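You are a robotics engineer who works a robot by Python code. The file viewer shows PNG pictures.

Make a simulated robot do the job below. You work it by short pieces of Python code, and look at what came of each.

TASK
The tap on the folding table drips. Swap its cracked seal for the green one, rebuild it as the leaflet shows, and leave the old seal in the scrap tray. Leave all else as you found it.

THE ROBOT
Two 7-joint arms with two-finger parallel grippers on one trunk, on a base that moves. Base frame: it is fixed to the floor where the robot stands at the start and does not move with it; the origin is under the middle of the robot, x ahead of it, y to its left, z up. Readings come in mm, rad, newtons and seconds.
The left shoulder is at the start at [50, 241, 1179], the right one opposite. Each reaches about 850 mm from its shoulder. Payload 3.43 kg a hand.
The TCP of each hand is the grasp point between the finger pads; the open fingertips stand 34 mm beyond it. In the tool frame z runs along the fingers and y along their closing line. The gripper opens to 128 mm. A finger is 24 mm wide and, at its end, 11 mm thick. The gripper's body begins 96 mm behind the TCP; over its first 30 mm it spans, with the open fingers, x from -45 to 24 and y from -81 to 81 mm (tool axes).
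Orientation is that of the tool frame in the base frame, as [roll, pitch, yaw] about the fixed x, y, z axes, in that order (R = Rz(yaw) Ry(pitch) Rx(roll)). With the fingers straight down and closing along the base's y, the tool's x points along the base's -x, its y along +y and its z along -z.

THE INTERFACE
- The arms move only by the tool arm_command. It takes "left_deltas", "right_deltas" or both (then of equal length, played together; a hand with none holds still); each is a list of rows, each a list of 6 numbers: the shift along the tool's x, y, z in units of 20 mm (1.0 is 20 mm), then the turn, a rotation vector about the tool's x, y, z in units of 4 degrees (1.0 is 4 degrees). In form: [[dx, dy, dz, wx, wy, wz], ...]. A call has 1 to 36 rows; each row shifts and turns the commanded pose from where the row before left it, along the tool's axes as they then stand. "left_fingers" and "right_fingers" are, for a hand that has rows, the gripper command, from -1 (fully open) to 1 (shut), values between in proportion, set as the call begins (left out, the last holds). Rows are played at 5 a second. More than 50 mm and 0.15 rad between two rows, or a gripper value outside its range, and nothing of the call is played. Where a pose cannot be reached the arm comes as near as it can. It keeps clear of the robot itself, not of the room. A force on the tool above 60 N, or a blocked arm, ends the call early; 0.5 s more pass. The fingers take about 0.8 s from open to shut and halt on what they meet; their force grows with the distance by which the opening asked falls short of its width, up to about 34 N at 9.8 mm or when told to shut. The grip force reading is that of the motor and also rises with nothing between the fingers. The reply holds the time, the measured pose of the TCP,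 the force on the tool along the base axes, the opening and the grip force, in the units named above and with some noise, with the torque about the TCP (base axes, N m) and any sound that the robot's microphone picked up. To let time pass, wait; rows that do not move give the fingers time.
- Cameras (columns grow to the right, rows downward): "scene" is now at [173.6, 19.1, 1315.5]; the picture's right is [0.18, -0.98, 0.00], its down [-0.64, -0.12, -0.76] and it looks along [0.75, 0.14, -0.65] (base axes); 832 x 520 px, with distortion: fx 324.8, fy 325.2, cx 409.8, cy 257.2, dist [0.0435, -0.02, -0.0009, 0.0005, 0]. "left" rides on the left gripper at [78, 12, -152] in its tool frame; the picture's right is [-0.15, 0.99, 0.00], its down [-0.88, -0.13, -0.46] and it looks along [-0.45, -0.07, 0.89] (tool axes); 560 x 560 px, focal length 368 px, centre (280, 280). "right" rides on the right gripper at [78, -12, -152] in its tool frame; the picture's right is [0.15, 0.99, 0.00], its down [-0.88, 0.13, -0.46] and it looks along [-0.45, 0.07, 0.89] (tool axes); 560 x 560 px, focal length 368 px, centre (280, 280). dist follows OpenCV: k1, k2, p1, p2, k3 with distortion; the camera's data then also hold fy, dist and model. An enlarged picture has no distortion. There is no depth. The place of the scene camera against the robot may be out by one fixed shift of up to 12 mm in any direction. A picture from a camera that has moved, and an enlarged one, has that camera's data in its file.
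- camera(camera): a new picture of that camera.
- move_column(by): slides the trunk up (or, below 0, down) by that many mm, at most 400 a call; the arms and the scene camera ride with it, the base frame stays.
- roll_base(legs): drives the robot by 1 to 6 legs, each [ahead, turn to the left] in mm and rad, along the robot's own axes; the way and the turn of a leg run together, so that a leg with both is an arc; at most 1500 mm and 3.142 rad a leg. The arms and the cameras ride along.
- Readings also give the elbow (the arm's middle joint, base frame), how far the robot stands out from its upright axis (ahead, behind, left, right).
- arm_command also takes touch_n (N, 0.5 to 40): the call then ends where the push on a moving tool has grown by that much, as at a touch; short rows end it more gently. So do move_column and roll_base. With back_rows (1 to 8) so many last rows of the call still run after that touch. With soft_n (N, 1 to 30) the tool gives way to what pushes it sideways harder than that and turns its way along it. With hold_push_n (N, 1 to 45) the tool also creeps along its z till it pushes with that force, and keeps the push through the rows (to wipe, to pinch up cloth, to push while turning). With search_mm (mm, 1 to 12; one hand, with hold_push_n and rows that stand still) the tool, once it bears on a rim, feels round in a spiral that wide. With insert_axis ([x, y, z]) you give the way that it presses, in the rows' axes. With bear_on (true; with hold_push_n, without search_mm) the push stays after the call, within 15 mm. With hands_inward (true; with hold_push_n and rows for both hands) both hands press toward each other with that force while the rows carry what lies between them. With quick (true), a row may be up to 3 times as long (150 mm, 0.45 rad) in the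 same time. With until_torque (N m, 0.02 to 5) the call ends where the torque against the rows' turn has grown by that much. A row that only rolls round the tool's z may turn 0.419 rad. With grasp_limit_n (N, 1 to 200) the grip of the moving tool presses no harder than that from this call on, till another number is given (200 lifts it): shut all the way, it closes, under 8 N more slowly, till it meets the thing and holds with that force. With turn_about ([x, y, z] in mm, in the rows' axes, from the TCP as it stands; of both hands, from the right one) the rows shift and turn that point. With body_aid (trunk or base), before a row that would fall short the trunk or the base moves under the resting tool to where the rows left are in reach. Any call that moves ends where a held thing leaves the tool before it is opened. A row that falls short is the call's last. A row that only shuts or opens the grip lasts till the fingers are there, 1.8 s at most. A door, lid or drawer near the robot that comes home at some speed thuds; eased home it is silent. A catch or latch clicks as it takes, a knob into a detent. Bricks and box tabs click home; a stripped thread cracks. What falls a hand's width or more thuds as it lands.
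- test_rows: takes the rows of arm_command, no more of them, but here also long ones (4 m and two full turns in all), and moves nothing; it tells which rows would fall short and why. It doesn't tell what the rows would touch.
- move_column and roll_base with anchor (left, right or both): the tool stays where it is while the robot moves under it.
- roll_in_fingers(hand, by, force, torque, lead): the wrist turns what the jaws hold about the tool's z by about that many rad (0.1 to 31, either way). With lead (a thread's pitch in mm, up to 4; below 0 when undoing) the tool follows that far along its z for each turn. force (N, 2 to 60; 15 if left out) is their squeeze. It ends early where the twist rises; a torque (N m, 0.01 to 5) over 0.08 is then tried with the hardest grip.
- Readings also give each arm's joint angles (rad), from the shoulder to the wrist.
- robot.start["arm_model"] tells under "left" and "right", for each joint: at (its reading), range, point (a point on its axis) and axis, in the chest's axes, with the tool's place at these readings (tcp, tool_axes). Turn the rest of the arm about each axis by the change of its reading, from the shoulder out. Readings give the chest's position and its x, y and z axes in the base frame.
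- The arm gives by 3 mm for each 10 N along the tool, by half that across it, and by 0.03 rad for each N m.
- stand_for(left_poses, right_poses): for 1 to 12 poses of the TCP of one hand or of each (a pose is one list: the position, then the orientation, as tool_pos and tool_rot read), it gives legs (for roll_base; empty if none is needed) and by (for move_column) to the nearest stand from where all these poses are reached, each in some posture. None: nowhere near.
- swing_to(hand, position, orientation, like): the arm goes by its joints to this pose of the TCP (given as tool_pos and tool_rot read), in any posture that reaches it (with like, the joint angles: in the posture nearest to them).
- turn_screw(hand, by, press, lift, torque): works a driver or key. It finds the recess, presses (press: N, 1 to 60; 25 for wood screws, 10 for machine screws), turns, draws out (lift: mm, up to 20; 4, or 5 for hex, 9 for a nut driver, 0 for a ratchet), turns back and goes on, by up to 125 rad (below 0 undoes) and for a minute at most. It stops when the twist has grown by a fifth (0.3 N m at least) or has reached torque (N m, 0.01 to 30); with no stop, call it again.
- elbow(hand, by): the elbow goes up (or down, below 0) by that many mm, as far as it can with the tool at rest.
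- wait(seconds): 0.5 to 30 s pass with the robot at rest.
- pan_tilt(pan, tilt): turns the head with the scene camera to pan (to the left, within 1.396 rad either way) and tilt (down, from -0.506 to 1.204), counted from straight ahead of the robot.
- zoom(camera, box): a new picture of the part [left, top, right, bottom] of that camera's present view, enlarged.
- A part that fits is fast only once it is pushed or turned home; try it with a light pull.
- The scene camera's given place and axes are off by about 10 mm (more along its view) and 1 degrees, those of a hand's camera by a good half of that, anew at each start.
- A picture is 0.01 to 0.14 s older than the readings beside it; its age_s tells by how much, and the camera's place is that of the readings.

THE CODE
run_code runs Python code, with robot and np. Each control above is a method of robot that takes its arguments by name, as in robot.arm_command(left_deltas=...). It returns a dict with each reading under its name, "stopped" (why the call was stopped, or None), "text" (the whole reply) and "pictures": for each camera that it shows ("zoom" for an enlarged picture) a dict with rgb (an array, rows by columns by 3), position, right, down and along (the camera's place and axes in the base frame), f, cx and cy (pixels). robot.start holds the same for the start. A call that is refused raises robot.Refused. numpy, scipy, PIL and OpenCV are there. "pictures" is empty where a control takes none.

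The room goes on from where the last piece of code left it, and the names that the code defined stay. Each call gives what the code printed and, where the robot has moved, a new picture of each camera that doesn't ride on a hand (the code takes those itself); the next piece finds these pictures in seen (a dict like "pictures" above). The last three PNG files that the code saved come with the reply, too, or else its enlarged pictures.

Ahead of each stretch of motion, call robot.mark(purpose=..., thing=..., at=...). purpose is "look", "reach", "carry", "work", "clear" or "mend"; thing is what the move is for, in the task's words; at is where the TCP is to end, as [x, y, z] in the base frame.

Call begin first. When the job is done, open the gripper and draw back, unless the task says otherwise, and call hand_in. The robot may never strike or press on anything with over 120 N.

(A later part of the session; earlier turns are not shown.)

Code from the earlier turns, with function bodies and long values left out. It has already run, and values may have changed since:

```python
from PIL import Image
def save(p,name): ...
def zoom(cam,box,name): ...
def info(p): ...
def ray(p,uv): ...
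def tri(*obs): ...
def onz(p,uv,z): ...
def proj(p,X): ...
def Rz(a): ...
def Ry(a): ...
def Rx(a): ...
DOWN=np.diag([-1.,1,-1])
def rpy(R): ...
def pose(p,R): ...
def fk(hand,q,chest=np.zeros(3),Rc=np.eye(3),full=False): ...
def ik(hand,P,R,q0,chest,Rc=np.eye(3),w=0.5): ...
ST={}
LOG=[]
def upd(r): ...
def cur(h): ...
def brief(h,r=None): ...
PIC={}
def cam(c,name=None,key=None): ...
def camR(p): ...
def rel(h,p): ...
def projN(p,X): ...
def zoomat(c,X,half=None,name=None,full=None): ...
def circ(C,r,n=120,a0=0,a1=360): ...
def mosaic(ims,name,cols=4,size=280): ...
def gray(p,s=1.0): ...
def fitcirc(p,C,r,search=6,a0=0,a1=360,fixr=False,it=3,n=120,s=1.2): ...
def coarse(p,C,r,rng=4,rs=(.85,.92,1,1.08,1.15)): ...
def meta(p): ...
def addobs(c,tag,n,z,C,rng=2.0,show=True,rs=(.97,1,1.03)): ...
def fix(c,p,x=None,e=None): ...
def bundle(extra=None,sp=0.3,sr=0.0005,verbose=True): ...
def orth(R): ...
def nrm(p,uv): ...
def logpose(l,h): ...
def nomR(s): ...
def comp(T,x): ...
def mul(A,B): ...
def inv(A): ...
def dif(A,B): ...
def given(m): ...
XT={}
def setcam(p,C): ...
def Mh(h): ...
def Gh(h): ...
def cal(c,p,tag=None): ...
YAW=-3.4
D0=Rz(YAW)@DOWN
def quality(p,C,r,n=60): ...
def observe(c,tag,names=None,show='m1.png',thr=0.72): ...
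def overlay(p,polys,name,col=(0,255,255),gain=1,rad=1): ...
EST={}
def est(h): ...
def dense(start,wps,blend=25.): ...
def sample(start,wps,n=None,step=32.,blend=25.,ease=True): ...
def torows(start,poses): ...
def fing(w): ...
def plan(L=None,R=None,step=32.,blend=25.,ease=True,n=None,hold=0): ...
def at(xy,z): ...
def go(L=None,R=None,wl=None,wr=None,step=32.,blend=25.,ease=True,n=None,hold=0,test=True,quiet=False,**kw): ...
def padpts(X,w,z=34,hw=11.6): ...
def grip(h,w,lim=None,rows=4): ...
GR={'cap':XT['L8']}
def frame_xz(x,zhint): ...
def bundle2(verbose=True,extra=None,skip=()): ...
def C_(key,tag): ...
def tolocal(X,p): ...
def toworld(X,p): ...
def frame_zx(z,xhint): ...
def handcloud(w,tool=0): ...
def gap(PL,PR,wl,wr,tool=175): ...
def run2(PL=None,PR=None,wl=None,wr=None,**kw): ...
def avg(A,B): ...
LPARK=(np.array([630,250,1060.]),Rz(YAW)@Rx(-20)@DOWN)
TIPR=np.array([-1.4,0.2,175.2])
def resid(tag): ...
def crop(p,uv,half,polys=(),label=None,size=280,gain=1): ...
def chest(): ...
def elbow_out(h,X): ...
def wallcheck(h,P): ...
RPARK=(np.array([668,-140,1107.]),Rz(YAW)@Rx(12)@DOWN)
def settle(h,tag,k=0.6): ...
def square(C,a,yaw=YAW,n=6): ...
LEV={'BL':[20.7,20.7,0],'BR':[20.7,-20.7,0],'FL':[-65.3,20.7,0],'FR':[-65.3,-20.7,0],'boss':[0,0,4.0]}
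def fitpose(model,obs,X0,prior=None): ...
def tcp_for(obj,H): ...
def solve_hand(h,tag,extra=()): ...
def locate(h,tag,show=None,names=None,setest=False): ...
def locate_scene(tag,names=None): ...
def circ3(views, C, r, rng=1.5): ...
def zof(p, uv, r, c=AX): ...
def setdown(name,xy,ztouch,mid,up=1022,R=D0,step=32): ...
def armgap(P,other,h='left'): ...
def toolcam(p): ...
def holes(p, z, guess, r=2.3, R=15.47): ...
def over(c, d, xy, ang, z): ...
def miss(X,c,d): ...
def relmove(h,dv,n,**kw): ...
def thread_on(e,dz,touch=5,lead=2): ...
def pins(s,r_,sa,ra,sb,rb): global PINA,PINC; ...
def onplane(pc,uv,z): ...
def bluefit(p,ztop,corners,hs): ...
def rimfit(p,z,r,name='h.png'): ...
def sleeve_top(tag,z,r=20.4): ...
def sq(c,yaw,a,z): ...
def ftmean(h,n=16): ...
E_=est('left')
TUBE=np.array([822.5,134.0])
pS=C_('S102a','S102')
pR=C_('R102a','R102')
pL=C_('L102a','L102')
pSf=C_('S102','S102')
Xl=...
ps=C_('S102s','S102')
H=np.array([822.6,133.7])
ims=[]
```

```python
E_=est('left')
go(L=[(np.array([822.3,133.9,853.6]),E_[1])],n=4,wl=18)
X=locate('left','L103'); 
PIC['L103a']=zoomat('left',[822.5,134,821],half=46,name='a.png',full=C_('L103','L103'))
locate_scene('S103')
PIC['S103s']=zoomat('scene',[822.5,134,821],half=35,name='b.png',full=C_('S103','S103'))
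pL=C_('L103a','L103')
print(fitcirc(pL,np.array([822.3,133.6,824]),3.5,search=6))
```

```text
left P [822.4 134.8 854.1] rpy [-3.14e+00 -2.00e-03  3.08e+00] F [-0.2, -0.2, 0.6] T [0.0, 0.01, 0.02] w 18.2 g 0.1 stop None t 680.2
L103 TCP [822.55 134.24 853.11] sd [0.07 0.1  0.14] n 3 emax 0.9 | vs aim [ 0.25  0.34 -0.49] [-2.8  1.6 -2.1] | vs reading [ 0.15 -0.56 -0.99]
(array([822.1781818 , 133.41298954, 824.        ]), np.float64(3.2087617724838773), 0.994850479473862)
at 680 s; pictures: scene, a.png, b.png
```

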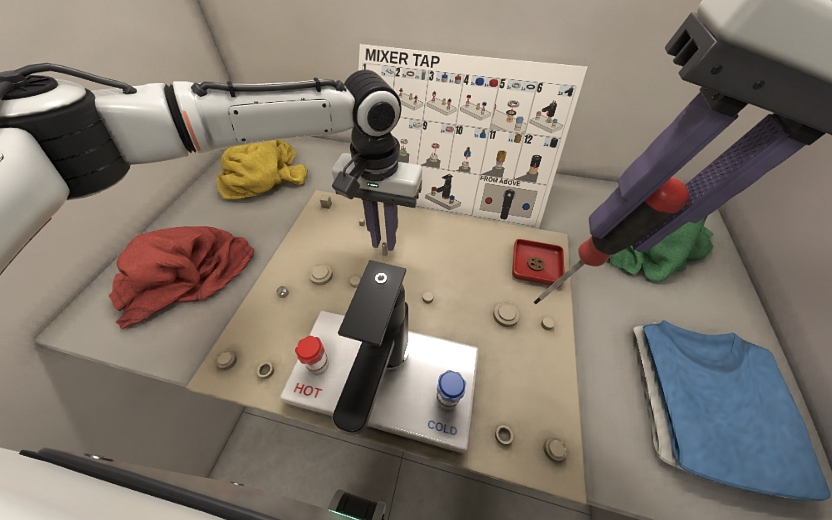

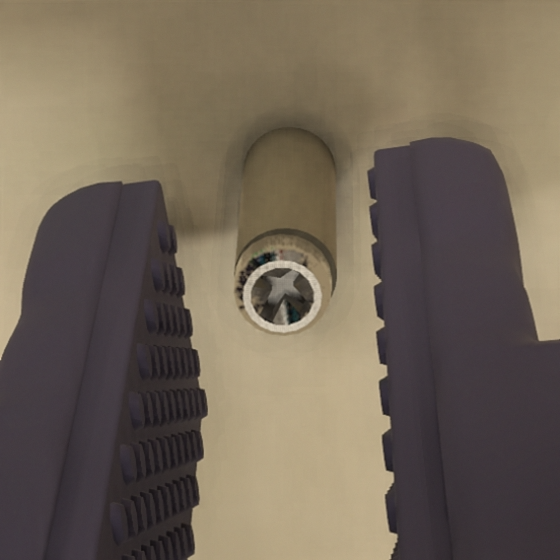

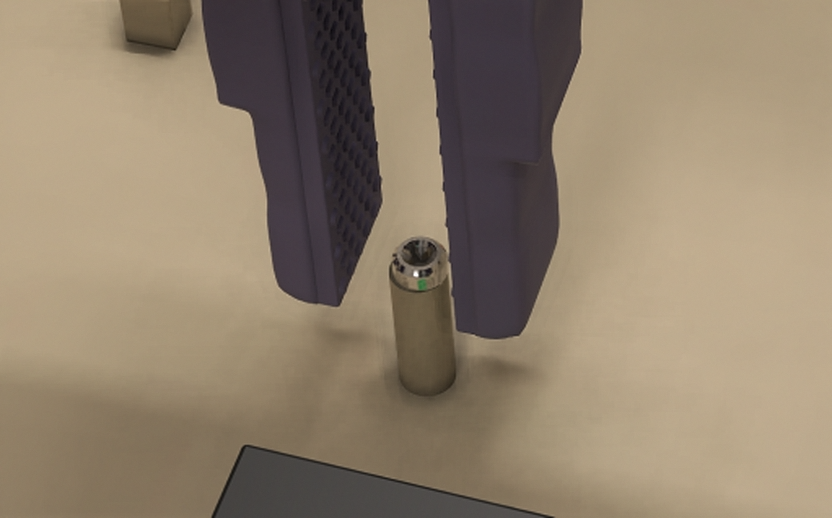

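```python
ps=C_('S103s','S103'); print(tri((pL,(375,150)),(ps,(340,305))), tri((pL,(159,180)),(ps,(457,331))))
grip('left',0,lim=15,rows=1)
PIC['L104a']=robot.zoom(camera='left',box=[230,210,322,302])['pictures']['zoom']; save(PIC['L104a'],'a.png')
```

```text
(array([811.4, 144.4, 821. ]), [0.4, 0.4]) (array([810.4, 124.8, 820.3]), [0.2, 0.2])
left P [822.6 134.7 854.1] rpy [-3.138e+00 -2.000e-03  3.080e+00] F [0.2, 0.3, 0.1] T [-0.02, -0.04, 0.01] w 8.3 g 14.5 stop None t 681.3
at 681 s; pictures: scene, a.png
```

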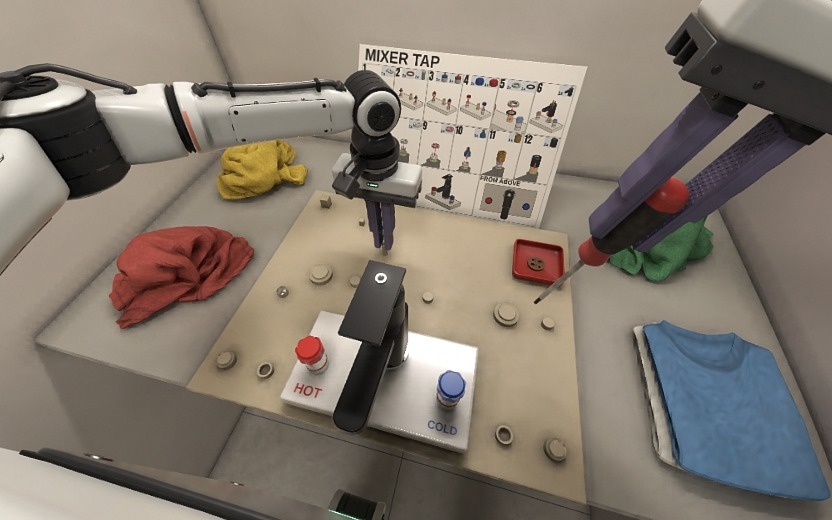

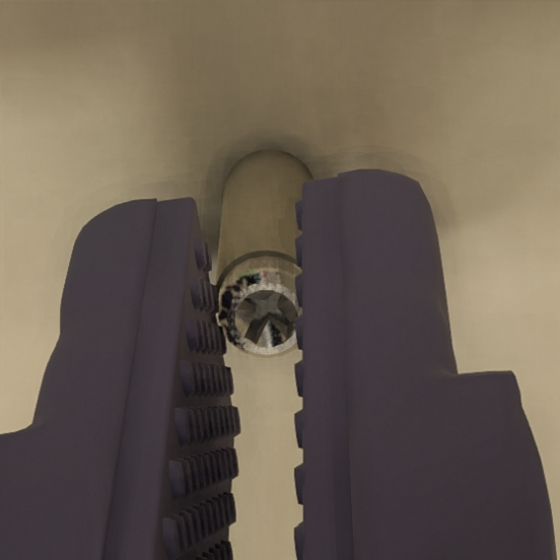

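```python
robot.mark(purpose='carry',thing='screw',at=[618.3,76.5,1056])
E_=est('left')
go(L=[(E_[0]+[0,0,26],E_[1])],n=6)
PIC['L105a']=robot.zoom(camera='left',box=[230,210,322,302])['pictures']['zoom']; save(PIC['L105a'],'a.png')
PIC['S105s']=zoomat('scene',[822.5,134,832],half=35,name='b.png',full=C_('S103','S103'))
```

```text
left P [822.8 136.5 878.9] rpy [-3.14e+00 -2.00e-03  3.08e+00] F [0.2, -0.4, 0.1] T [-0.04, -0.04, 0.01] w 8.0 g 13.9 stop None t 683.0
at 683 s; pictures: scene, a.png, b.png
```

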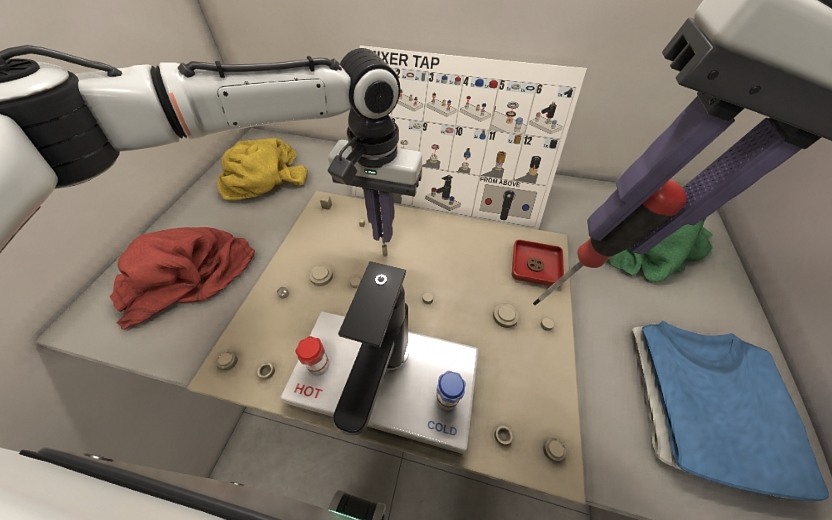

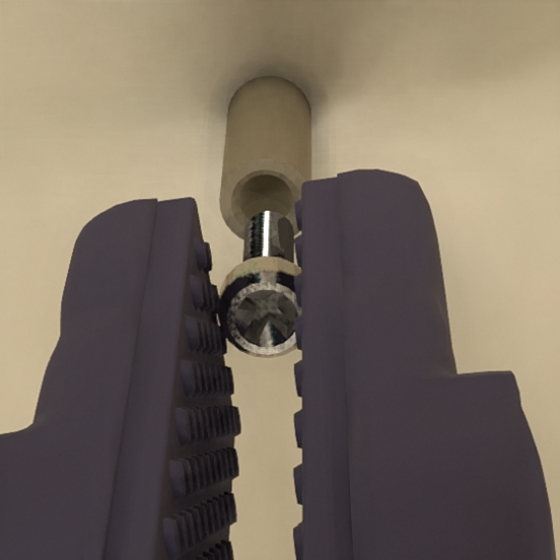

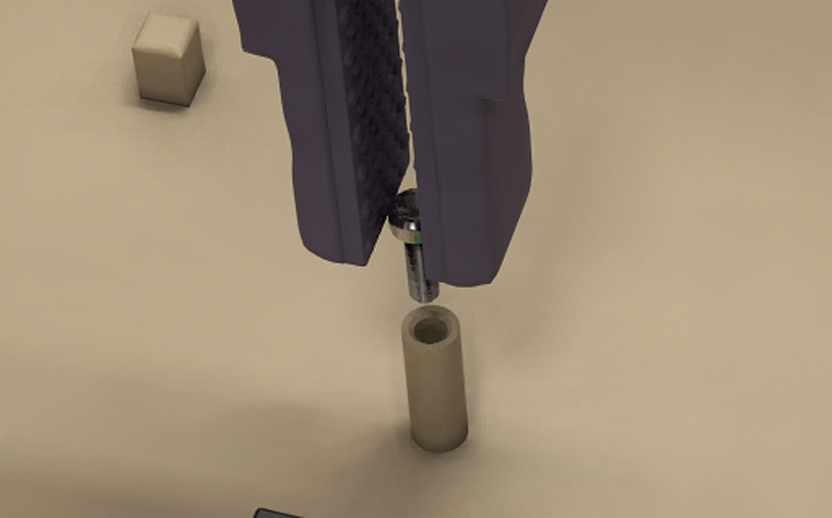

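```python
E_=est('left')
go(L=[(E_[0]+[0,0,40],E_[1]),(np.array([740,110,1085.]),D0),(np.array([618.3,76.6,1096]),D0),(np.array([618.3,76.6,1075]),D0)],blend=[20,60,14])
X=locate('left','L106'); locate_scene('S106'); locate('right','R106')
PIC['L106a']=zoomat('left',[618,76.6,1028],half=40,name='a.png',full=C_('L106','L106'))
PIC['S106a']=zoomat('scene',[618,76.6,1028],half=35,name='b.png',full=C_('S106','S106'))
PIC['R106a']=zoomat('right',[618,76.6,1028],half=35,name='c.png',full=C_('R106','R106'))
```

```text
left P [ 618.4   79.2 1074.7] rpy [-3.14  0.    3.08] F [-0.3, 0.5, -0.6] T [-0.04, 0.01, -0.02] w 8.0 g 14.0 stop None t 686.7
L106 TCP [ 617.43   78.34 1074.69] sd [0.13 0.13 0.08] n 10 emax 1.0 | vs aim [-0.87  1.74 -0.31] [-2.4  0.6 -3.4] | vs reading [-0.97 -0.86 -0.01]
R106 TCP [ 668.26 -141.95 1104.22] sd [0.25 0.18 0.17] n 7 emax 0.6 | vs aim [ 0.26 -1.95 -2.78] [4.1 2.3 2.1] | vs reading [-0.54 -0.25  0.12]
at 687 s; pictures: scene, a.png, b.png, c.png
```

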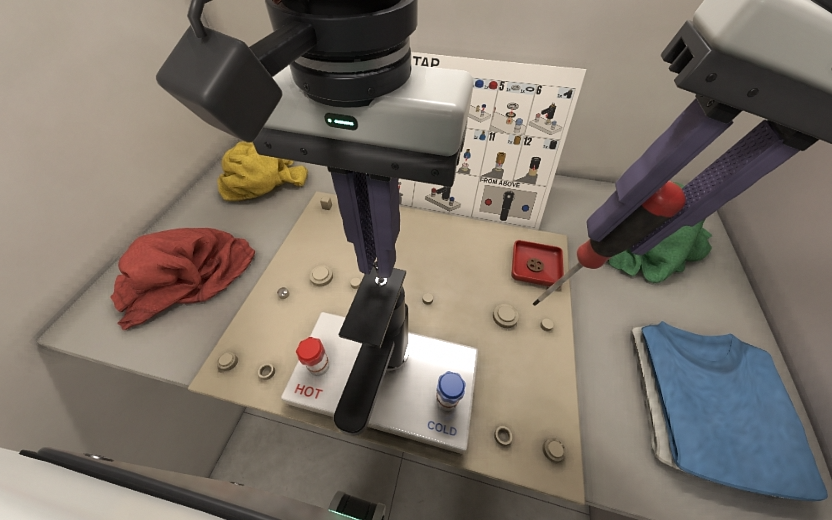

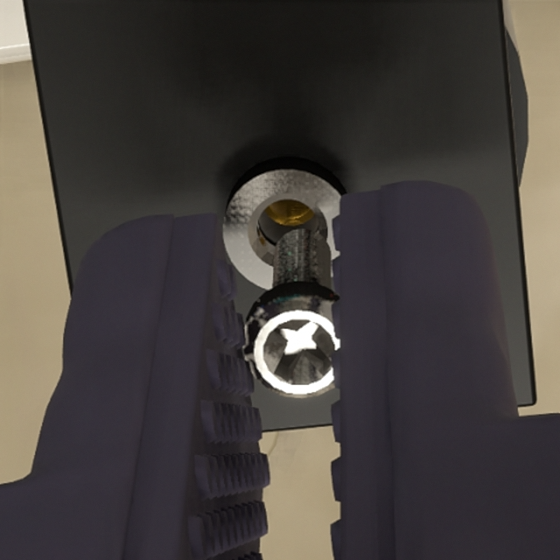

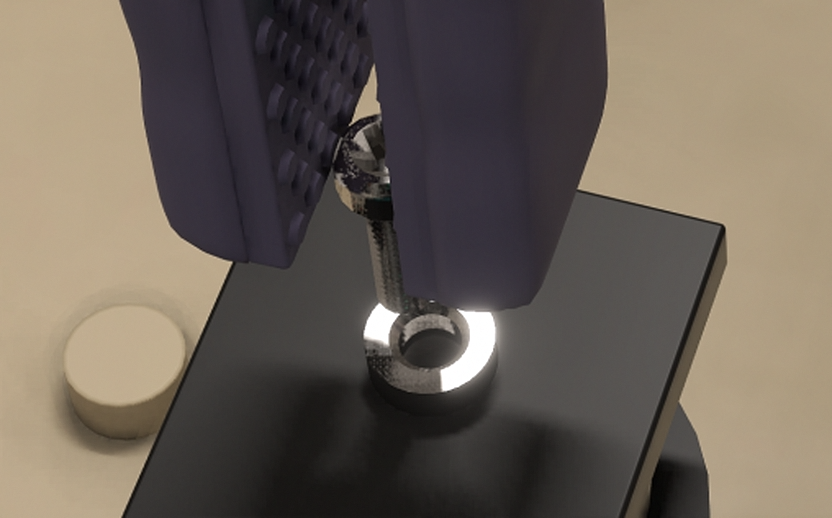

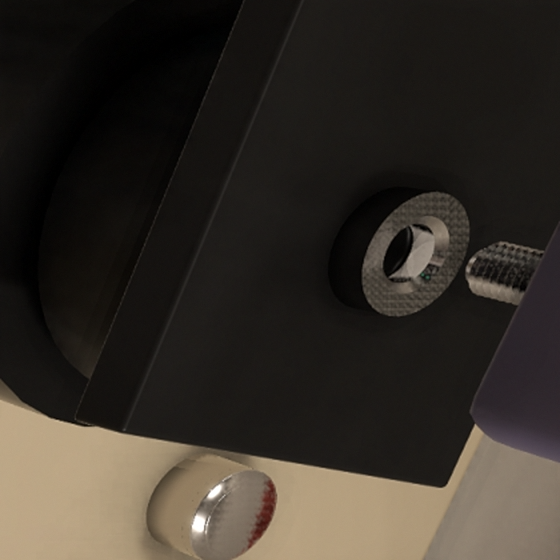

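```python
pL=C_('L106a','L106'); pS=C_('S106a','S106'); pR=C_('R106a','R106')
print('boss',tri((pL,(285,230)),(pS,(430,341)),(pR,(415.5,254))))
tip=tri((pL,(301.5,252)),(pR,(483,267)),(pS,(402,290))); print('tip',tip)
head=tri((pL,(299,352)),(pS,(379,150))); print('head',head)
def shank(t,h,r=2.35):
    t=np.array(t,float);h=np.array(h,float); d=(h-t)/np.linalg.norm(h-t)
    return [circ(t+d*s,r,24) for s in (0.8,6,12,18)]+[circ(h,3.5,30),circ(h-d*4.4,4.4,30)]
ims=[crop(p,projN(p,(tip[0]+head[0])/2)[0],150,[projN(p,c) for c in shank(tip[0],head[0])],size=520,gain=1.8) for p in (pL,pS,pR)]
mosaic(ims,'a.png',cols=3,size=520)
```

```text
boss (array([ 617.6,   76.4, 1017.2]), [0.1, 0.1, 0.2])
tip (array([ 617.7,   78.2, 1023.6]), [0.4, 0.2, 0.5])
head (array([ 616.6,   78.4, 1046.1]), [0.1, 0.1])
at 687 s; pictures: a.png
```

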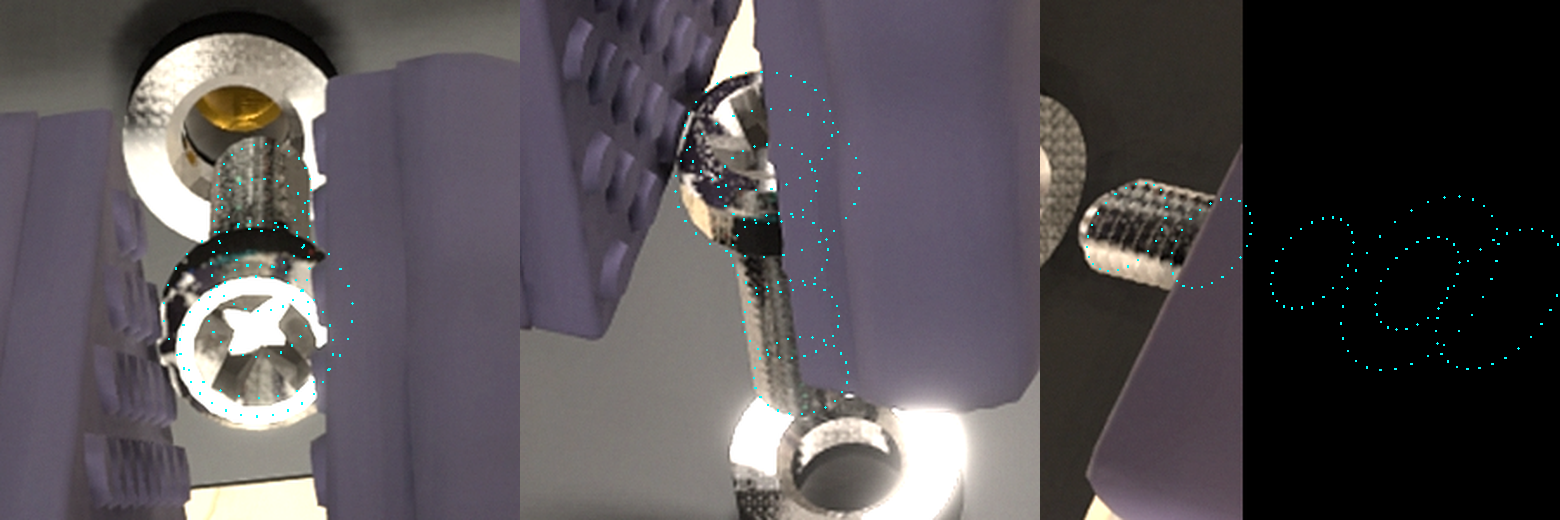

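```python
X=XT['L106']; EST['left']=X
TIPL=tolocal(X,tip[0]); HEADL=tolocal(X,head[0])
a=X[0]+[-0.1,-1.45,-3]
P=[(X[0]+[-0.05,-0.7,-1],X[1]),(a,X[1])]+[(a+np.array([0.03,-0.005,-1])*s,X[1]) for s in np.linspace(2.2,18.5,8)]
r=run2(PL=P,touch_n=3)
X=locate('left','L107'); locate_scene('S107'); locate('right','R107')
print('tip',toworld(X,TIPL),'head',toworld(X,HEADL))
PIC['L107a']=zoomat('left',[618,76.6,1022],half=40,name='a.png',full=C_('L107','L107'))
PIC['S107a']=zoomat('scene',[618,76.6,1022],half=35,name='b.png',full=C_('S107','S107'))
PIC['R107a']=zoomat('right',[618,76.6,1022],half=35,name='c.png',full=C_('R107','R107'))
```

```text
left P [ 618.9   76.4 1057.3] rpy [-3.14e+00 -2.00e-03  3.08e+00] F [0.7, 0.0, 2.0] T [-0.02, 0.0, 0.01] w 8.0 g 13.6 stop stopped in row 10 (left hand): the force on the tool changed by as much as was asked; the commanded pose now lies on the row's line, as far along as the tool got t 689.2
L107 TCP [ 618.43   75.46 1057.35] sd [0.14 0.14 0.07] n 9 emax 1.4 | vs aim [-0.47 -0.94  0.05] [-0.9 -0.6 -1.5] | vs reading [-0.47 -0.94  0.05]
R107 TCP [ 668.23 -141.97 1104.03] sd [0.25 0.18 0.17] n 7 emax 0.6 | vs aim [ 0.23 -1.97 -2.97] [4.  2.5 2.2] | vs reading [-0.47 -0.27  0.03]
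tip [ 618.65446694   75.3300091  1006.26579219] head [ 617.57562701   75.52870385 1028.76682828]
at 689 s; pictures: scene, a.png, b.png, c.png
```

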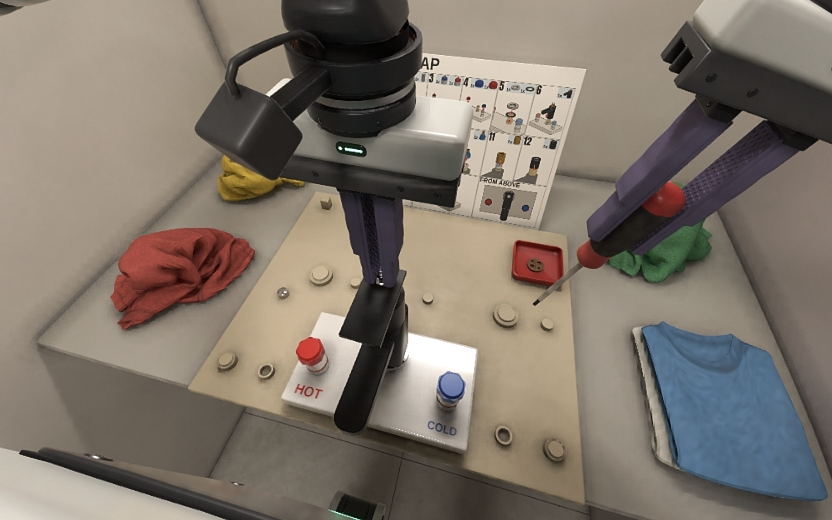

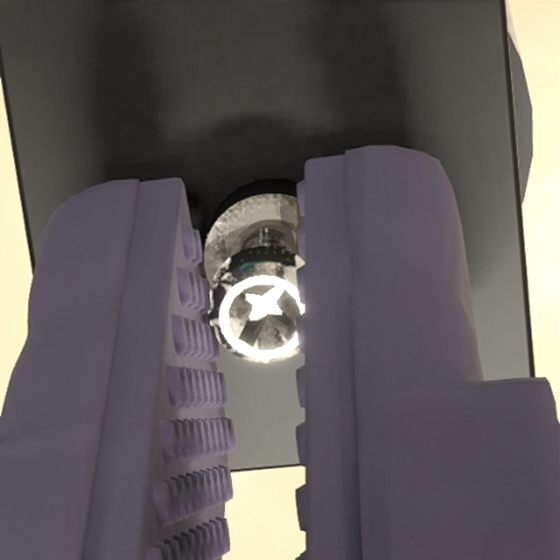

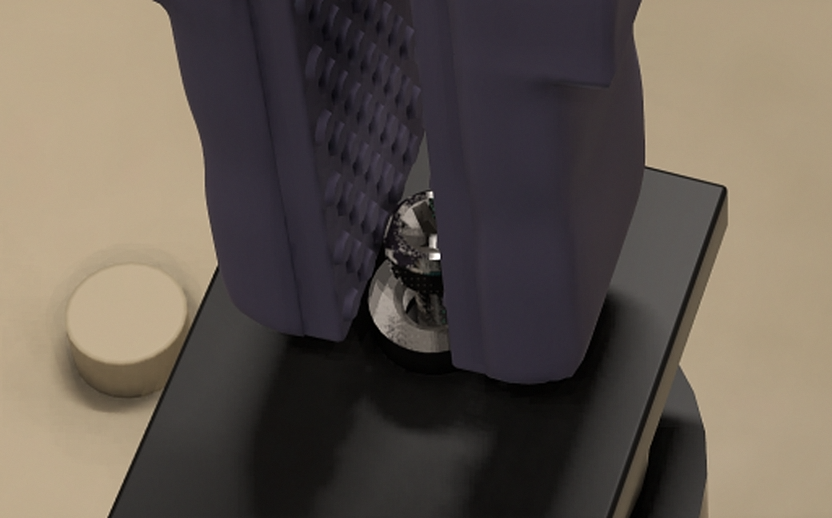

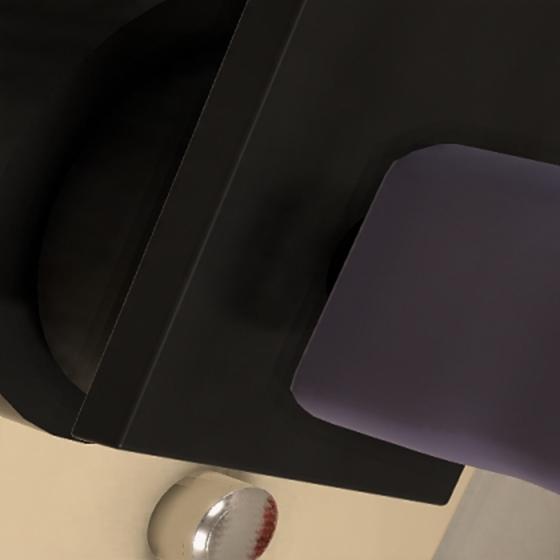

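```python
X=XT['L107']; EST['left']=X
P=[(X[0]+np.array([-0.2,1.5,0])*(i+1)/9,X[1]) for i in range(9)]
r=run2(PL=P,hold_push_n=2.5); EST.pop('left',None)
X=locate('left','L108'); locate_scene('S108')
print('tip',toworld(X,TIPL),'head',toworld(X,HEADL))
PIC['L108a']=zoomat('left',[618,76.6,1022],half=40,name='a.png',full=C_('L108','L108'))
PIC['S108a']=zoomat('scene',[618,76.6,1022],half=35,name='b.png',full=C_('S108','S108'))
```

```text
left P [ 618.1   77.3 1055.7] rpy [-3.14e+00 -2.00e-03  3.08e+00] F [-0.3, -0.4, -0.8] T [0.0, -0.02, 0.0] w 8.0 g 14.5 stop None t 691.2
L108 TCP [ 618.22   76.84 1056.16] sd [0.17 0.19 0.08] n 8 emax 0.5 | vs aim [ 0.12 -0.46  0.46] [-0.9  0.1 -1.5] | vs reading [ 0.12 -0.46  0.46]
tip [ 618.40737856   76.71092776 1005.07481098] head [ 617.34362606   76.91016303 1027.5765606 ]
at 691 s; pictures: scene, a.png, b.png
```

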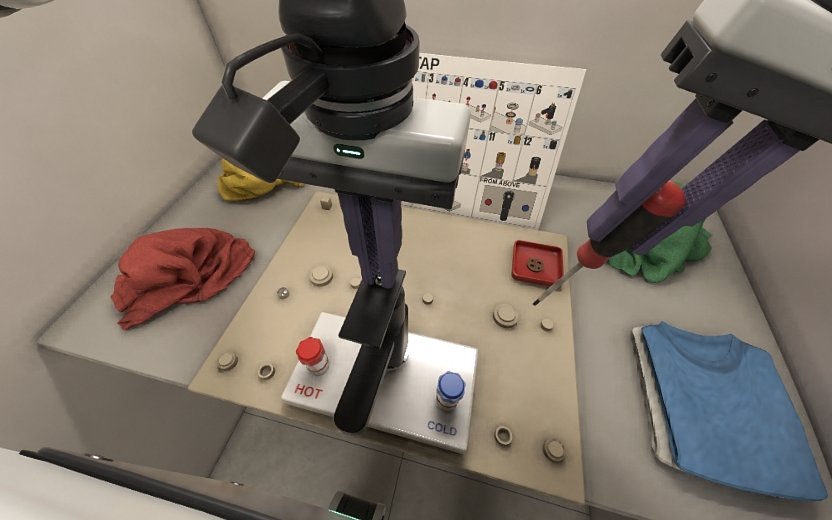

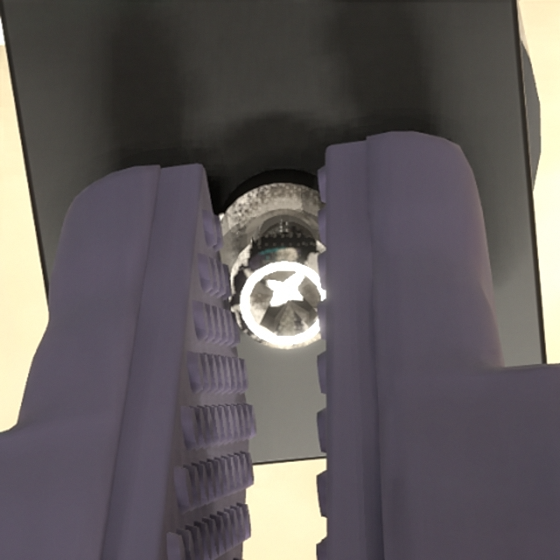

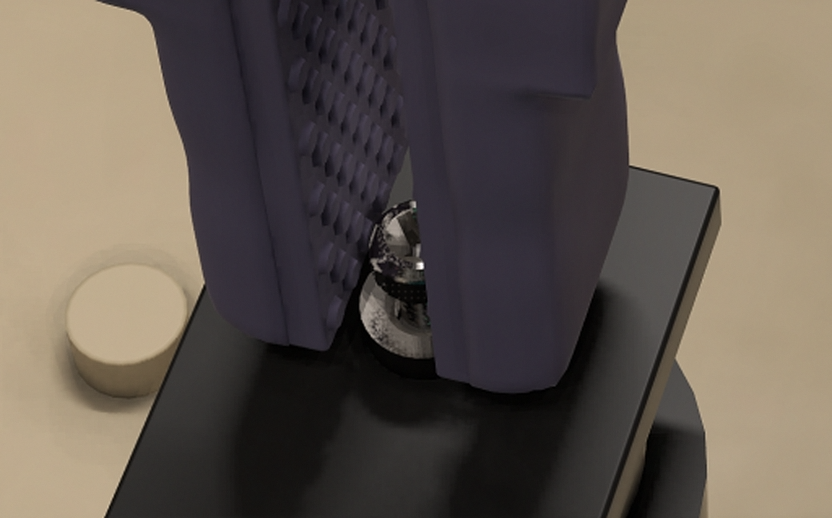

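```python
X=XT['L108']; EST['left']=X
P=[(X[0]+np.array([0.3,-0.1,-4.5])*(i+1)/4,X[1]) for i in range(4)]
r=run2(PL=P,touch_n=3)
X=locate('left','L109'); locate_scene('S109')
print('tip',toworld(X,TIPL),'head',toworld(X,HEADL))
PIC['S109a']=zoomat('scene',[618,76.6,1022],half=35,name='b.png',full=C_('S109','S109'))
for i,l in enumerate(LOG):
    if 60<l['clock']<204: print(i,l['clock'],l['left_tool_pos'],l['right_tool_pos'],l['right_tool_rot'],l['right_contact_force'],l['right_elbow'],l.get('heard'),(l['stopped'] or '')[:60])
```

```text
left P [ 619.1   78.1 1054. ] rpy [-3.138  0.     3.08 ] F [-0.3, 0.0, 0.1] T [-0.03, 0.01, 0.01] w 8.0 g 13.7 stop stopped in row 4 (left hand): the force on the tool changed by as much as was asked; the commanded pose now lies on the row's line, as far along as the tool got t 692.7
L109 TCP [ 618.4    77.17 1054.42] sd [0.17 0.19 0.08] n 8 emax 0.5 | vs aim [-0.7  -0.93  0.42] [ 0.4  1.5 -1.6] | vs reading [-0.7  -0.93  0.42]
tip [ 618.61656904   76.99879389 1003.33340191] head [ 617.54278463   77.21500815 1025.83451829]
23 106.5 [630.9, 250.7, 1061.4] [617.8, 75.5, 1200.6] [-3.136, -0.009, -2.362] [-0.2, 0.1, -1.4] [593.5, -190.1, 1310.2] None 
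24 142.6 [630.8, 250.6, 1061.5] [620.4, 75.9, 1201.5] [3.14, -0.014, -2.381] [-0.2, -0.3, -2.0] [581.4, -200.6, 1338.0] None 
25 196.7 [630.9, 250.7, 1061.4] [619.3, 74.3, 1202.8] [3.137, -0.015, -2.551] [-0.3, 0.4, -1.3] [579.2, -204.7, 1340.6] None 
26 199.7 [624.3, 193.2, 1076.1] [637.8, -159.0, 1107.6] [2.818, 0.007, -3.131] [-0.7, -0.2, -1.0] [491.6, -488.9, 1265.8] None stopped in row 13 (right hand): the arm was blocked (forearm
27 201.6 [618.8, 74.9, 1072.5] [668.5, -141.8, 1105.2] [2.929, -0.003, 3.085] [0.1, -0.8, -1.2] [526.5, -452.2, 1286.7] None 
28 202.7 [618.4, 77.0, 1053.3] [668.6, -141.8, 1105.1] [2.929, -0.003, 3.085] [0.5, -0.4, -1.5] [526.5, -452.2, 1286.7] None 
29 203.5 [618.5, 77.0, 1053.3] [668.5, -141.8, 1105.2] [2.929, -0.003, 3.085] [0.3, 0.7, -1.2] [526.5, -452.2, 1286.7] None
at 693 s; pictures: scene, b.png
```

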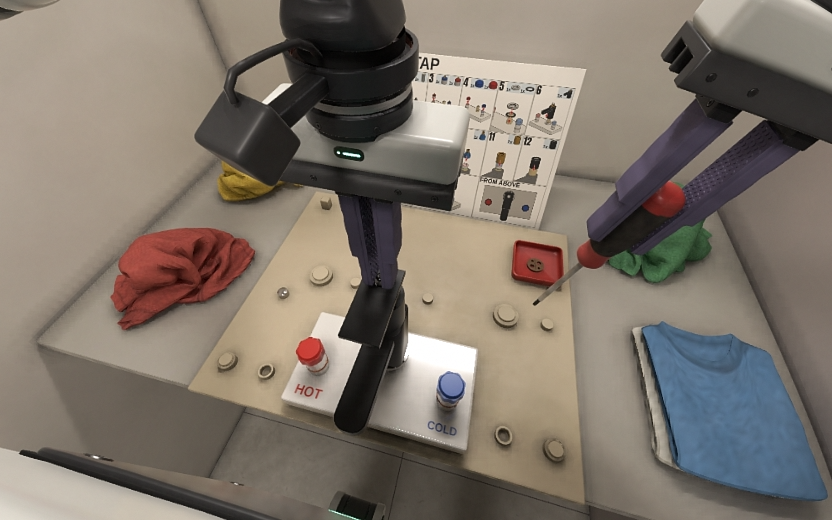

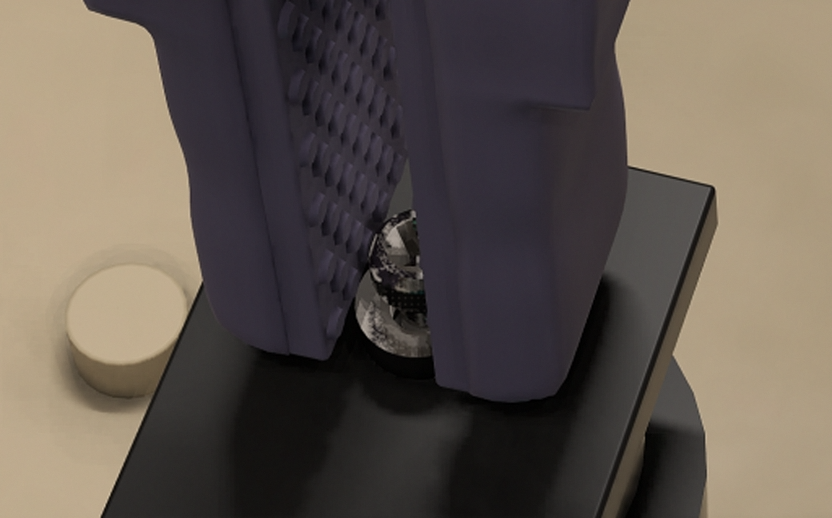

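```python
print(LPARK if 'LPARK' in globals() else None, RPARK, TIPR)
print(LOG[22]['right_tool_rot'],LOG[22]['right_joint angles'],LOG[23].get('text')[-400:])
print(LOG[24].get('text')[-500:]); print(LOG[25].get('text')[-500:])
HEAD=np.array([617.9,76.6,1025.4])
EST['left']=XT['L109']; EST['right']=avg(XT['R107'],EST['right'])
RLP=Rz(YAW)@Rx(-20)@DOWN
Lw=[(XT['L109'][0]+[0,0,22],D0),(np.array([626,190,1078.]),Rz(YAW)@Rx(-12)@DOWN),(np.array([630,250,1060.]),RLP)]
Pd=HEAD+[0,0,6]-D0@TIPR
Rw=[(np.array([668,-120,1190.]),Rz(YAW)@Rx(6)@DOWN),(np.array([650,-60,1226.]),D0),(Pd+[0,0,16],D0),(Pd,D0)]
n=22
PLs=sample(est('left'),Lw,12,32,[10,30],True); PLs=PLs+[PLs[-1]]*(n-12)
PRs=sample(est('right'),Rw,n,32,[30,30,10],True)
print(gap(PLs,PRs,24,29)); print(wallcheck('right',PRs),[wallcheck('right',[X]) for X in PRs])
print(np.array([toworld(X,TIPR) for X in PRs]).round(0))
print(robot.test_rows(left_deltas=torows(est('left'),PLs),right_deltas=torows(est('right'),PRs))['text'])
```

```text
(array([ 630.,  250., 1060.]), array([[-0.99823983,  0.05572976, -0.02028397],
       [ 0.05930637,  0.9380386 , -0.34141813],
       [ 0.        , -0.34202014, -0.93969262]])) (array([ 668., -140., 1107.]), array([[-0.99823983,  0.05801039,  0.01233049],
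       [ 0.05930637,  0.97642589,  0.20754573],
       [ 0.        ,  0.20791169, -0.9781476 ]])) [ -1.4   0.2 175.2]
[3.141, 0.003, 3.083] [2.196, -0.096, -1.429, 1.309, -0.981, 1.778, -1.628] oint angles: [1.986, -0.162, -1.169, 1.293, -1.234, 1.988, -2.372]
right_elbow: [593.5, -190.1, 1310.2]
trunk travel left (down, up): [-354.0, 47.0]
robot x, y, heading: [280.4, -3.3, -0.061]
stands out: [397.0, 280.0, 609.0, 299.0]
chest position: [280.7, -3.1, 1182.5]
chest axes: [[0.9982, -0.0604, -0.0001], [0.0604, 0.9982, 0.0], [0.0001, 0.0, 1.0]]
head pan, tilt: [0.25, 0.901]
turned: -18.448
3, -2.0]
right_ft_torque: [0.0, 0.02, 0.0]
right_gripper_width: 28.8
right_gripper_force: 33.9
right_joint angles: [2.089, -0.131, -1.3, 1.276, -1.103, 1.892, -2.412]
right_elbow: [581.4, -200.6, 1338.0]
trunk travel left (down, up): [-354.0, 47.0]
robot x, y, heading: [280.4, -3.3, -0.061]
stands out: [399.0, 280.0, 609.0, 298.0]
chest position: [281.7, -2.6, 1182.3]
chest axes: [[0.9982, -0.0604, 0.0], [0.0604, 0.9982, 0.0001], [0.0, -0.0001, 1.0]]
head pan, tilt: [0.25, 0.901]
turned: -12.497
-1.3]
right_ft_torque: [-0.01, -0.02, -0.01]
right_gripper_width: 28.8
right_gripper_force: 33.6
right_joint angles: [2.094, -0.122, -1.307, 1.279, -1.091, 1.881, -2.244]
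right_elbow: [579.2, -204.7, 1340.6]
trunk travel left (down, up): [-353.0, 48.0]
robot x, y, heading: [280.4, -3.3, -0.061]
stands out: [394.0, 280.0, 609.0, 298.0]
chest position: [281.7, -2.4, 1181.9]
chest axes: [[0.9982, -0.0603, 0.0], [0.0603, 0.9982, 0.0], [0.0001, 0.0, 1.0]]
head pan, tilt: [0.25, 0.901]
turned: -16.074
[54, 49, 64, 86, 109, 132, 151, 167, 181, 192, 193, 186, 172, 158, 143, 129, 115, 103, 94, 86, 82, 79]
39 [39, 42, 47, 54, 64, 75, 88, 105, 122, 141, 158, 175, 190, 205, 220, 235, 251, 266, 278, 281, 280, 279]
[[ 671. -104.  937.]
 [ 671. -104.  942.]
 [ 671. -104.  951.]
 [ 671. -103.  963.]
 [ 671. -103.  978.]
 [ 671. -102.  995.]
 [ 669.  -98. 1010.]
 [ 666.  -91. 1023.]
 [ 661.  -82. 1032.]
 [ 657.  -71. 1041.]
 [ 652.  -58. 1047.]
 [ 647.  -43. 1050.]
 [ 643.  -26. 1050.]
 [ 639.   -9. 1050.]
 [ 635.    9. 1049.]
 [ 630.   26. 1049.]
 [ 626.   43. 1048.]
 [ 622.   59. 1048.]
 [ 619.   72. 1047.]
 [ 618.   77. 1040.]
 [ 618.   77. 1035.]
 [ 618.   77. 1031.]]
every row is in reach
at 693 s; pictures: scene
```

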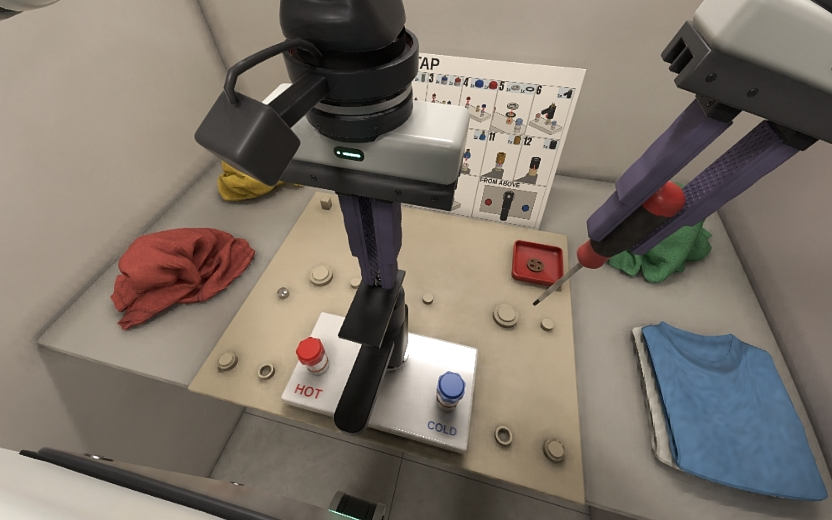

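```python
robot.mark(purpose='clear',thing='screw',at=[630,250,1060])
grip('left',24,lim=200,rows=1)
robot.mark(purpose='carry',thing='screwdriver',at=[round(float(v),1) for v in Pd])
r=run2(PL=PLs,PR=PRs)
print(ST['right_elbow'])
XL=locate('left','L110'); locate_scene('S110'); XR=locate('right','R110')
print('tip',toworld(XR,TIPR))
PIC['L110a']=zoomat('left',[618,76.6,1026],half=30,name='a.png',full=C_('L110','L110'))
PIC['S110a']=zoomat('scene',[618,76.6,1026],half=35,name='b.png',full=C_('S110','S110'))
PIC['R110a']=zoomat('right',[618,76.6,1026],half=30,name='c.png',full=C_('R110','R110'))
```

```text
left P [ 619.1   78.1 1053.9] rpy [-3.138  0.     3.08 ] F [-0.9, -0.2, 0.3] T [0.02, 0.01, 0.02] w 24.3 g 0.0 stop None t 693.4
left P [ 629.8  248.7 1061.9] rpy [-2.801  0.004  3.083] F [-1.1, -0.4, 0.5] T [0.01, 0.02, 0.03] w 24.3 g 0.0 stop None t 698.1
right P [ 615.5   75.3 1207.3] rpy [3.136e+00 2.000e-03 3.083e+00] F [0.3, 0.1, -1.3] T [-0.02, -0.01, 0.01] w 28.8 g 34.2 stop None t 698.1
[555.4, -206.9, 1377.4]
L110 TCP [ 629.2   248.82 1061.13] sd [0.17 0.18 0.16] n 7 emax 1.0 | vs aim [-0.8  -1.18  1.13] [ 7.  -3.  -0.3] | vs reading [-0.6   0.12 -0.77]
R110 TCP [ 615.9    75.75 1207.48] sd [0.2  0.2  0.11] n 11 emax 1.5 | vs aim [-0.6  -0.73  0.88] [ 4.6 -2.3  1. ] | vs reading [0.4  0.45 0.18]
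tip [ 617.71261021   76.67936721 1032.29064014]
at 698 s; pictures: scene, a.png, b.png, c.png
```

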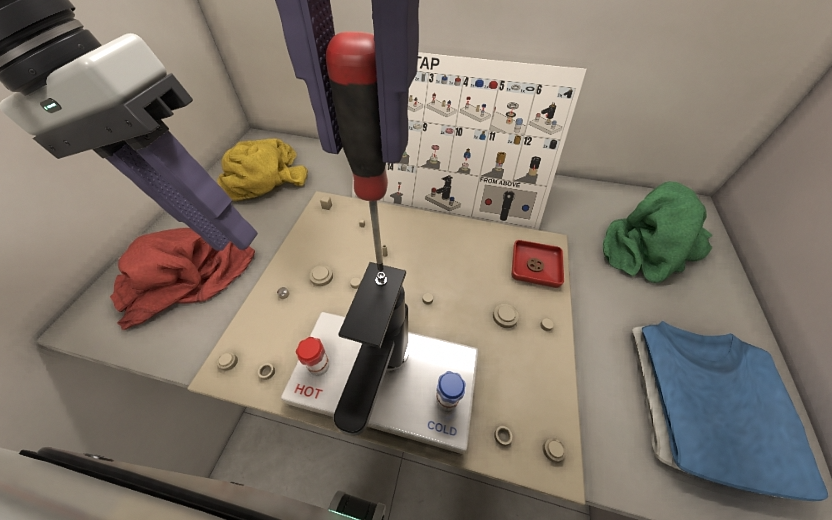

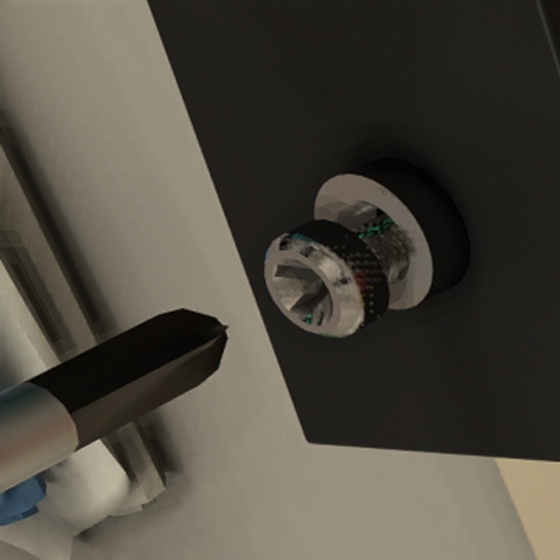

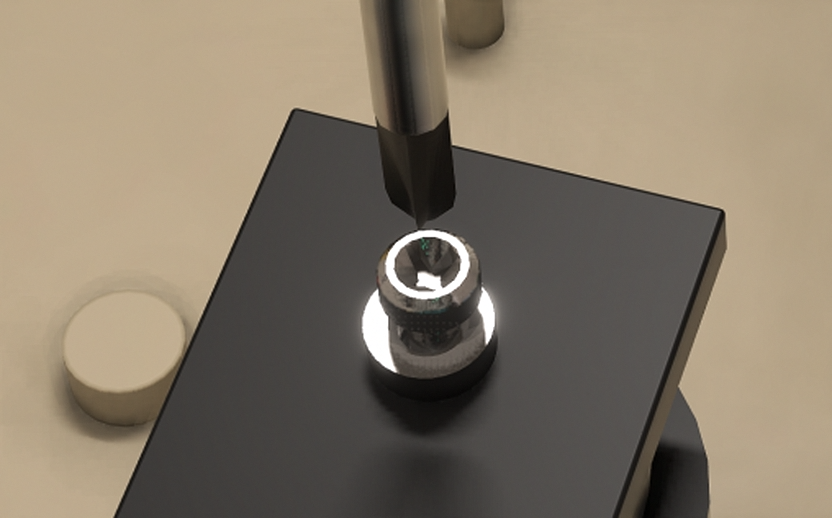

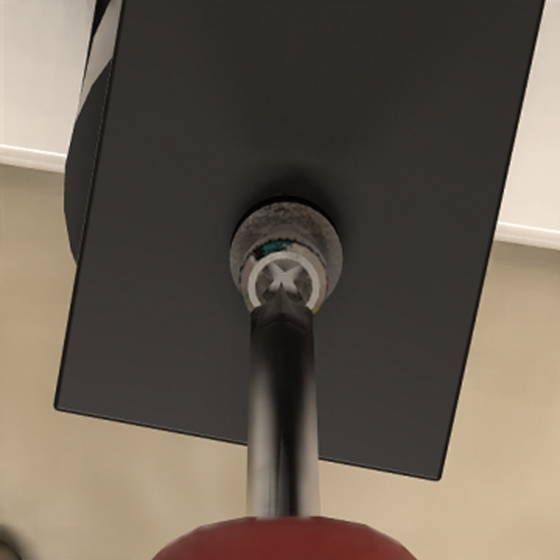

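```python
pL=C_('L110a','L110'); pS=C_('S110a','S110'); pR=C_('R110a','R110')
print('tip',tri((pL,(229,326)),(pS,(420,230))))
print('head',tri((pL,(302,292)),(pS,(428,264)),(pR,(284,287))))
print('boss',tri((pL,(372,241)),(pS,(428.5,321)),(pR,(286,253))))
```

```text
tip (array([ 618.4,   76.3, 1031.3]), [0.4, 0.4])
head (array([ 618.9,   76.5, 1024.7]), [0.0, 0.2, 0.2])
boss (array([ 617.7,   76.7, 1017.3]), [0.2, 0.3, 0.5])
at 698 s; pictures: none, as the robot has not moved
```

```python
robot.mark(purpose='work',thing='screw',at=[616,76,1196])
r=upd(robot.turn_screw(hand='right',by=36,press=10,lift=4)); EST.pop('right',None)
brief('right'); print({k:v for k,v in r.items() if k not in('text','pictures') and not k.startswith(('left','right','chest'))})
XL=locate('left','L111'); locate_scene('S111')
PIC['L111a']=zoomat('left',[618,76.6,1024],half=30,name='a.png',full=C_('L111','L111'))
PIC['S111a']=zoomat('scene',[618,76.6,1024],half=35,name='b.png',full=C_('S111','S111'))
```

```text
right P [ 617.9   75.8 1200.2] rpy [-3.14  -0.012  0.07 ] F [-1.1, 0.0, -0.6] T [0.04, -0.03, 0.0] w 28.8 g 34.3 stop None t 746.4
{'stopped': None, 'clock': 746.4, 'trunk travel left (down, up)': [-348.0, 53.0], 'robot x, y, heading': [280.4, -3.3, -0.061], 'stands out': [429.0, 280.0, 608.0, 298.0], 'head pan, tilt': [0.25, 0.901], 'stops so far': 1, 'turned': 11.31}
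L111 TCP [ 629.13  248.71 1061.49] sd [0.18 0.18 0.16] n 7 emax 0.8 | vs aim [-0.87 -1.29  1.49] [ 7.  -3.4 -0.5] | vs reading [-0.67  0.11 -0.71]
at 746 s; pictures: scene, a.png, b.png
```

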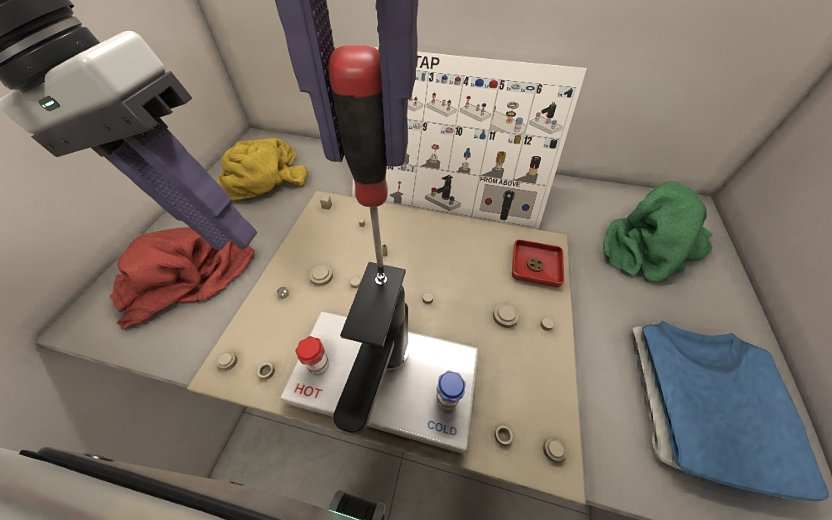

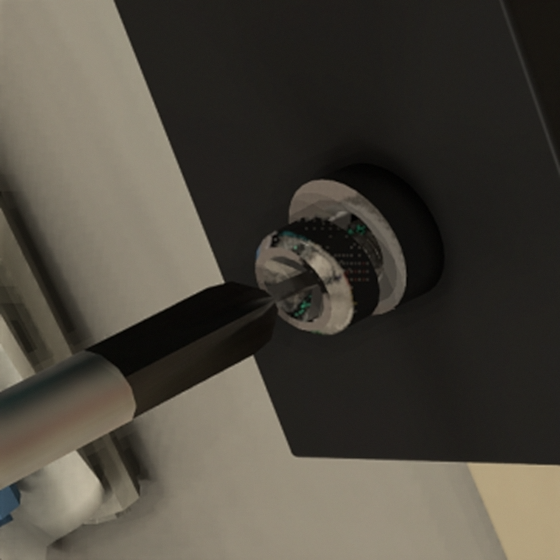

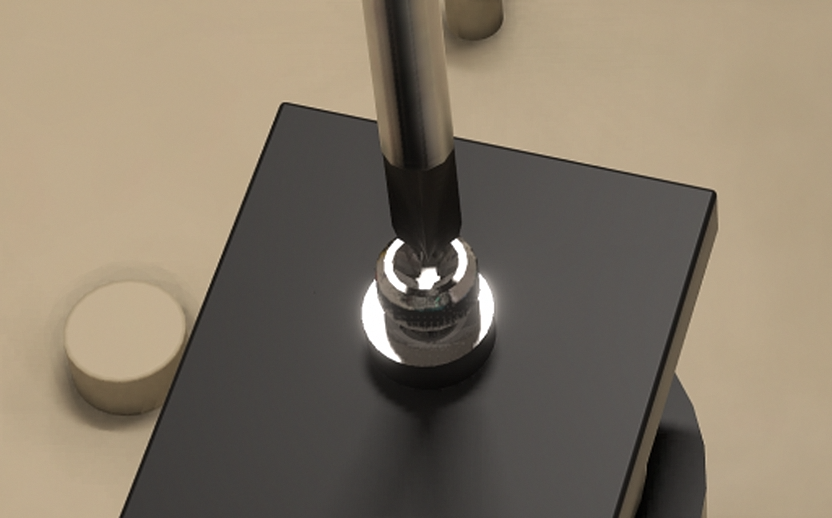

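```python
pL=C_('L111a','L111'); pS=C_('S111a','S111')
print('head',tri((pL,(292,283)),(pS,(426,264))),'boss',tri((pL,(348,247)),(pS,(428,313))),'tip',tri((pL,(277,299)),(pS,(425,262))))
print(r['text'][-300:]); print(ST['right_joint angles'])
def drive(tag,**kw):
    r=upd(robot.turn_screw(hand='right',press=10,lift=4,**kw)); EST.pop('right',None)
    brief('right'); print({k:v for k,v in r.items() if k not in('text','pictures') and not k.startswith(('left','right','chest','trunk','robot','stands','head'))})
    locate('left','L'+tag); locate_scene('S'+tag)
    PIC['L'+tag+'a']=zoomat('left',[618,76.6,1022],half=30,name='a.png',full=C_('L'+tag,'L'+tag))
    PIC['S'+tag+'a']=zoomat('scene',[618,76.6,1022],half=35,name='b.png',full=C_('S'+tag,'S'+tag))
    return r
r=drive('112',by=26)
```

```text
head (array([ 618.4,   76.4, 1023.1]), [0.1, 0.1]) boss (array([ 617.7,   76.4, 1016.9]), [0.2, 0.2]) tip (array([ 618.5,   76.2, 1024.3]), [0.5, 0.5])
nk travel left (down, up): [-348.0, 53.0]
robot x, y, heading: [280.4, -3.3, -0.061]
stands out: [429.0, 280.0, 608.0, 298.0]
chest position: [281.1, -3.6, 1176.5]
chest axes: [[0.9982, -0.0603, 0.0], [0.0603, 0.9982, 0.0], [0.0, 0.0, 1.0]]
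head pan, tilt: [0.25, 0.901]
stops so far: 1
turned: 11.31
[2.566, -0.126, -1.88, 1.299, -0.518, 1.532, 1.107]
right P [ 619.1   75.2 1198.8] rpy [-3.138 -0.009  0.424] F [0.6, 0.1, -0.4] T [-0.02, -0.03, 0.01] w 28.8 g 33.8 stop None t 796.3
{'stopped': None, 'clock': 796.3, 'stops so far': 1, 'turned': 15.917}
  drop cold 3.6
L112 TCP [ 629.18  248.77 1061.47] sd [0.18 0.18 0.16] n 7 emax 0.8 | vs aim [-0.82 -1.23  1.47] [ 7.1 -3.3 -0.3] | vs reading [-0.62  0.17 -0.83]
at 796 s; pictures: scene, a.png, b.png
```

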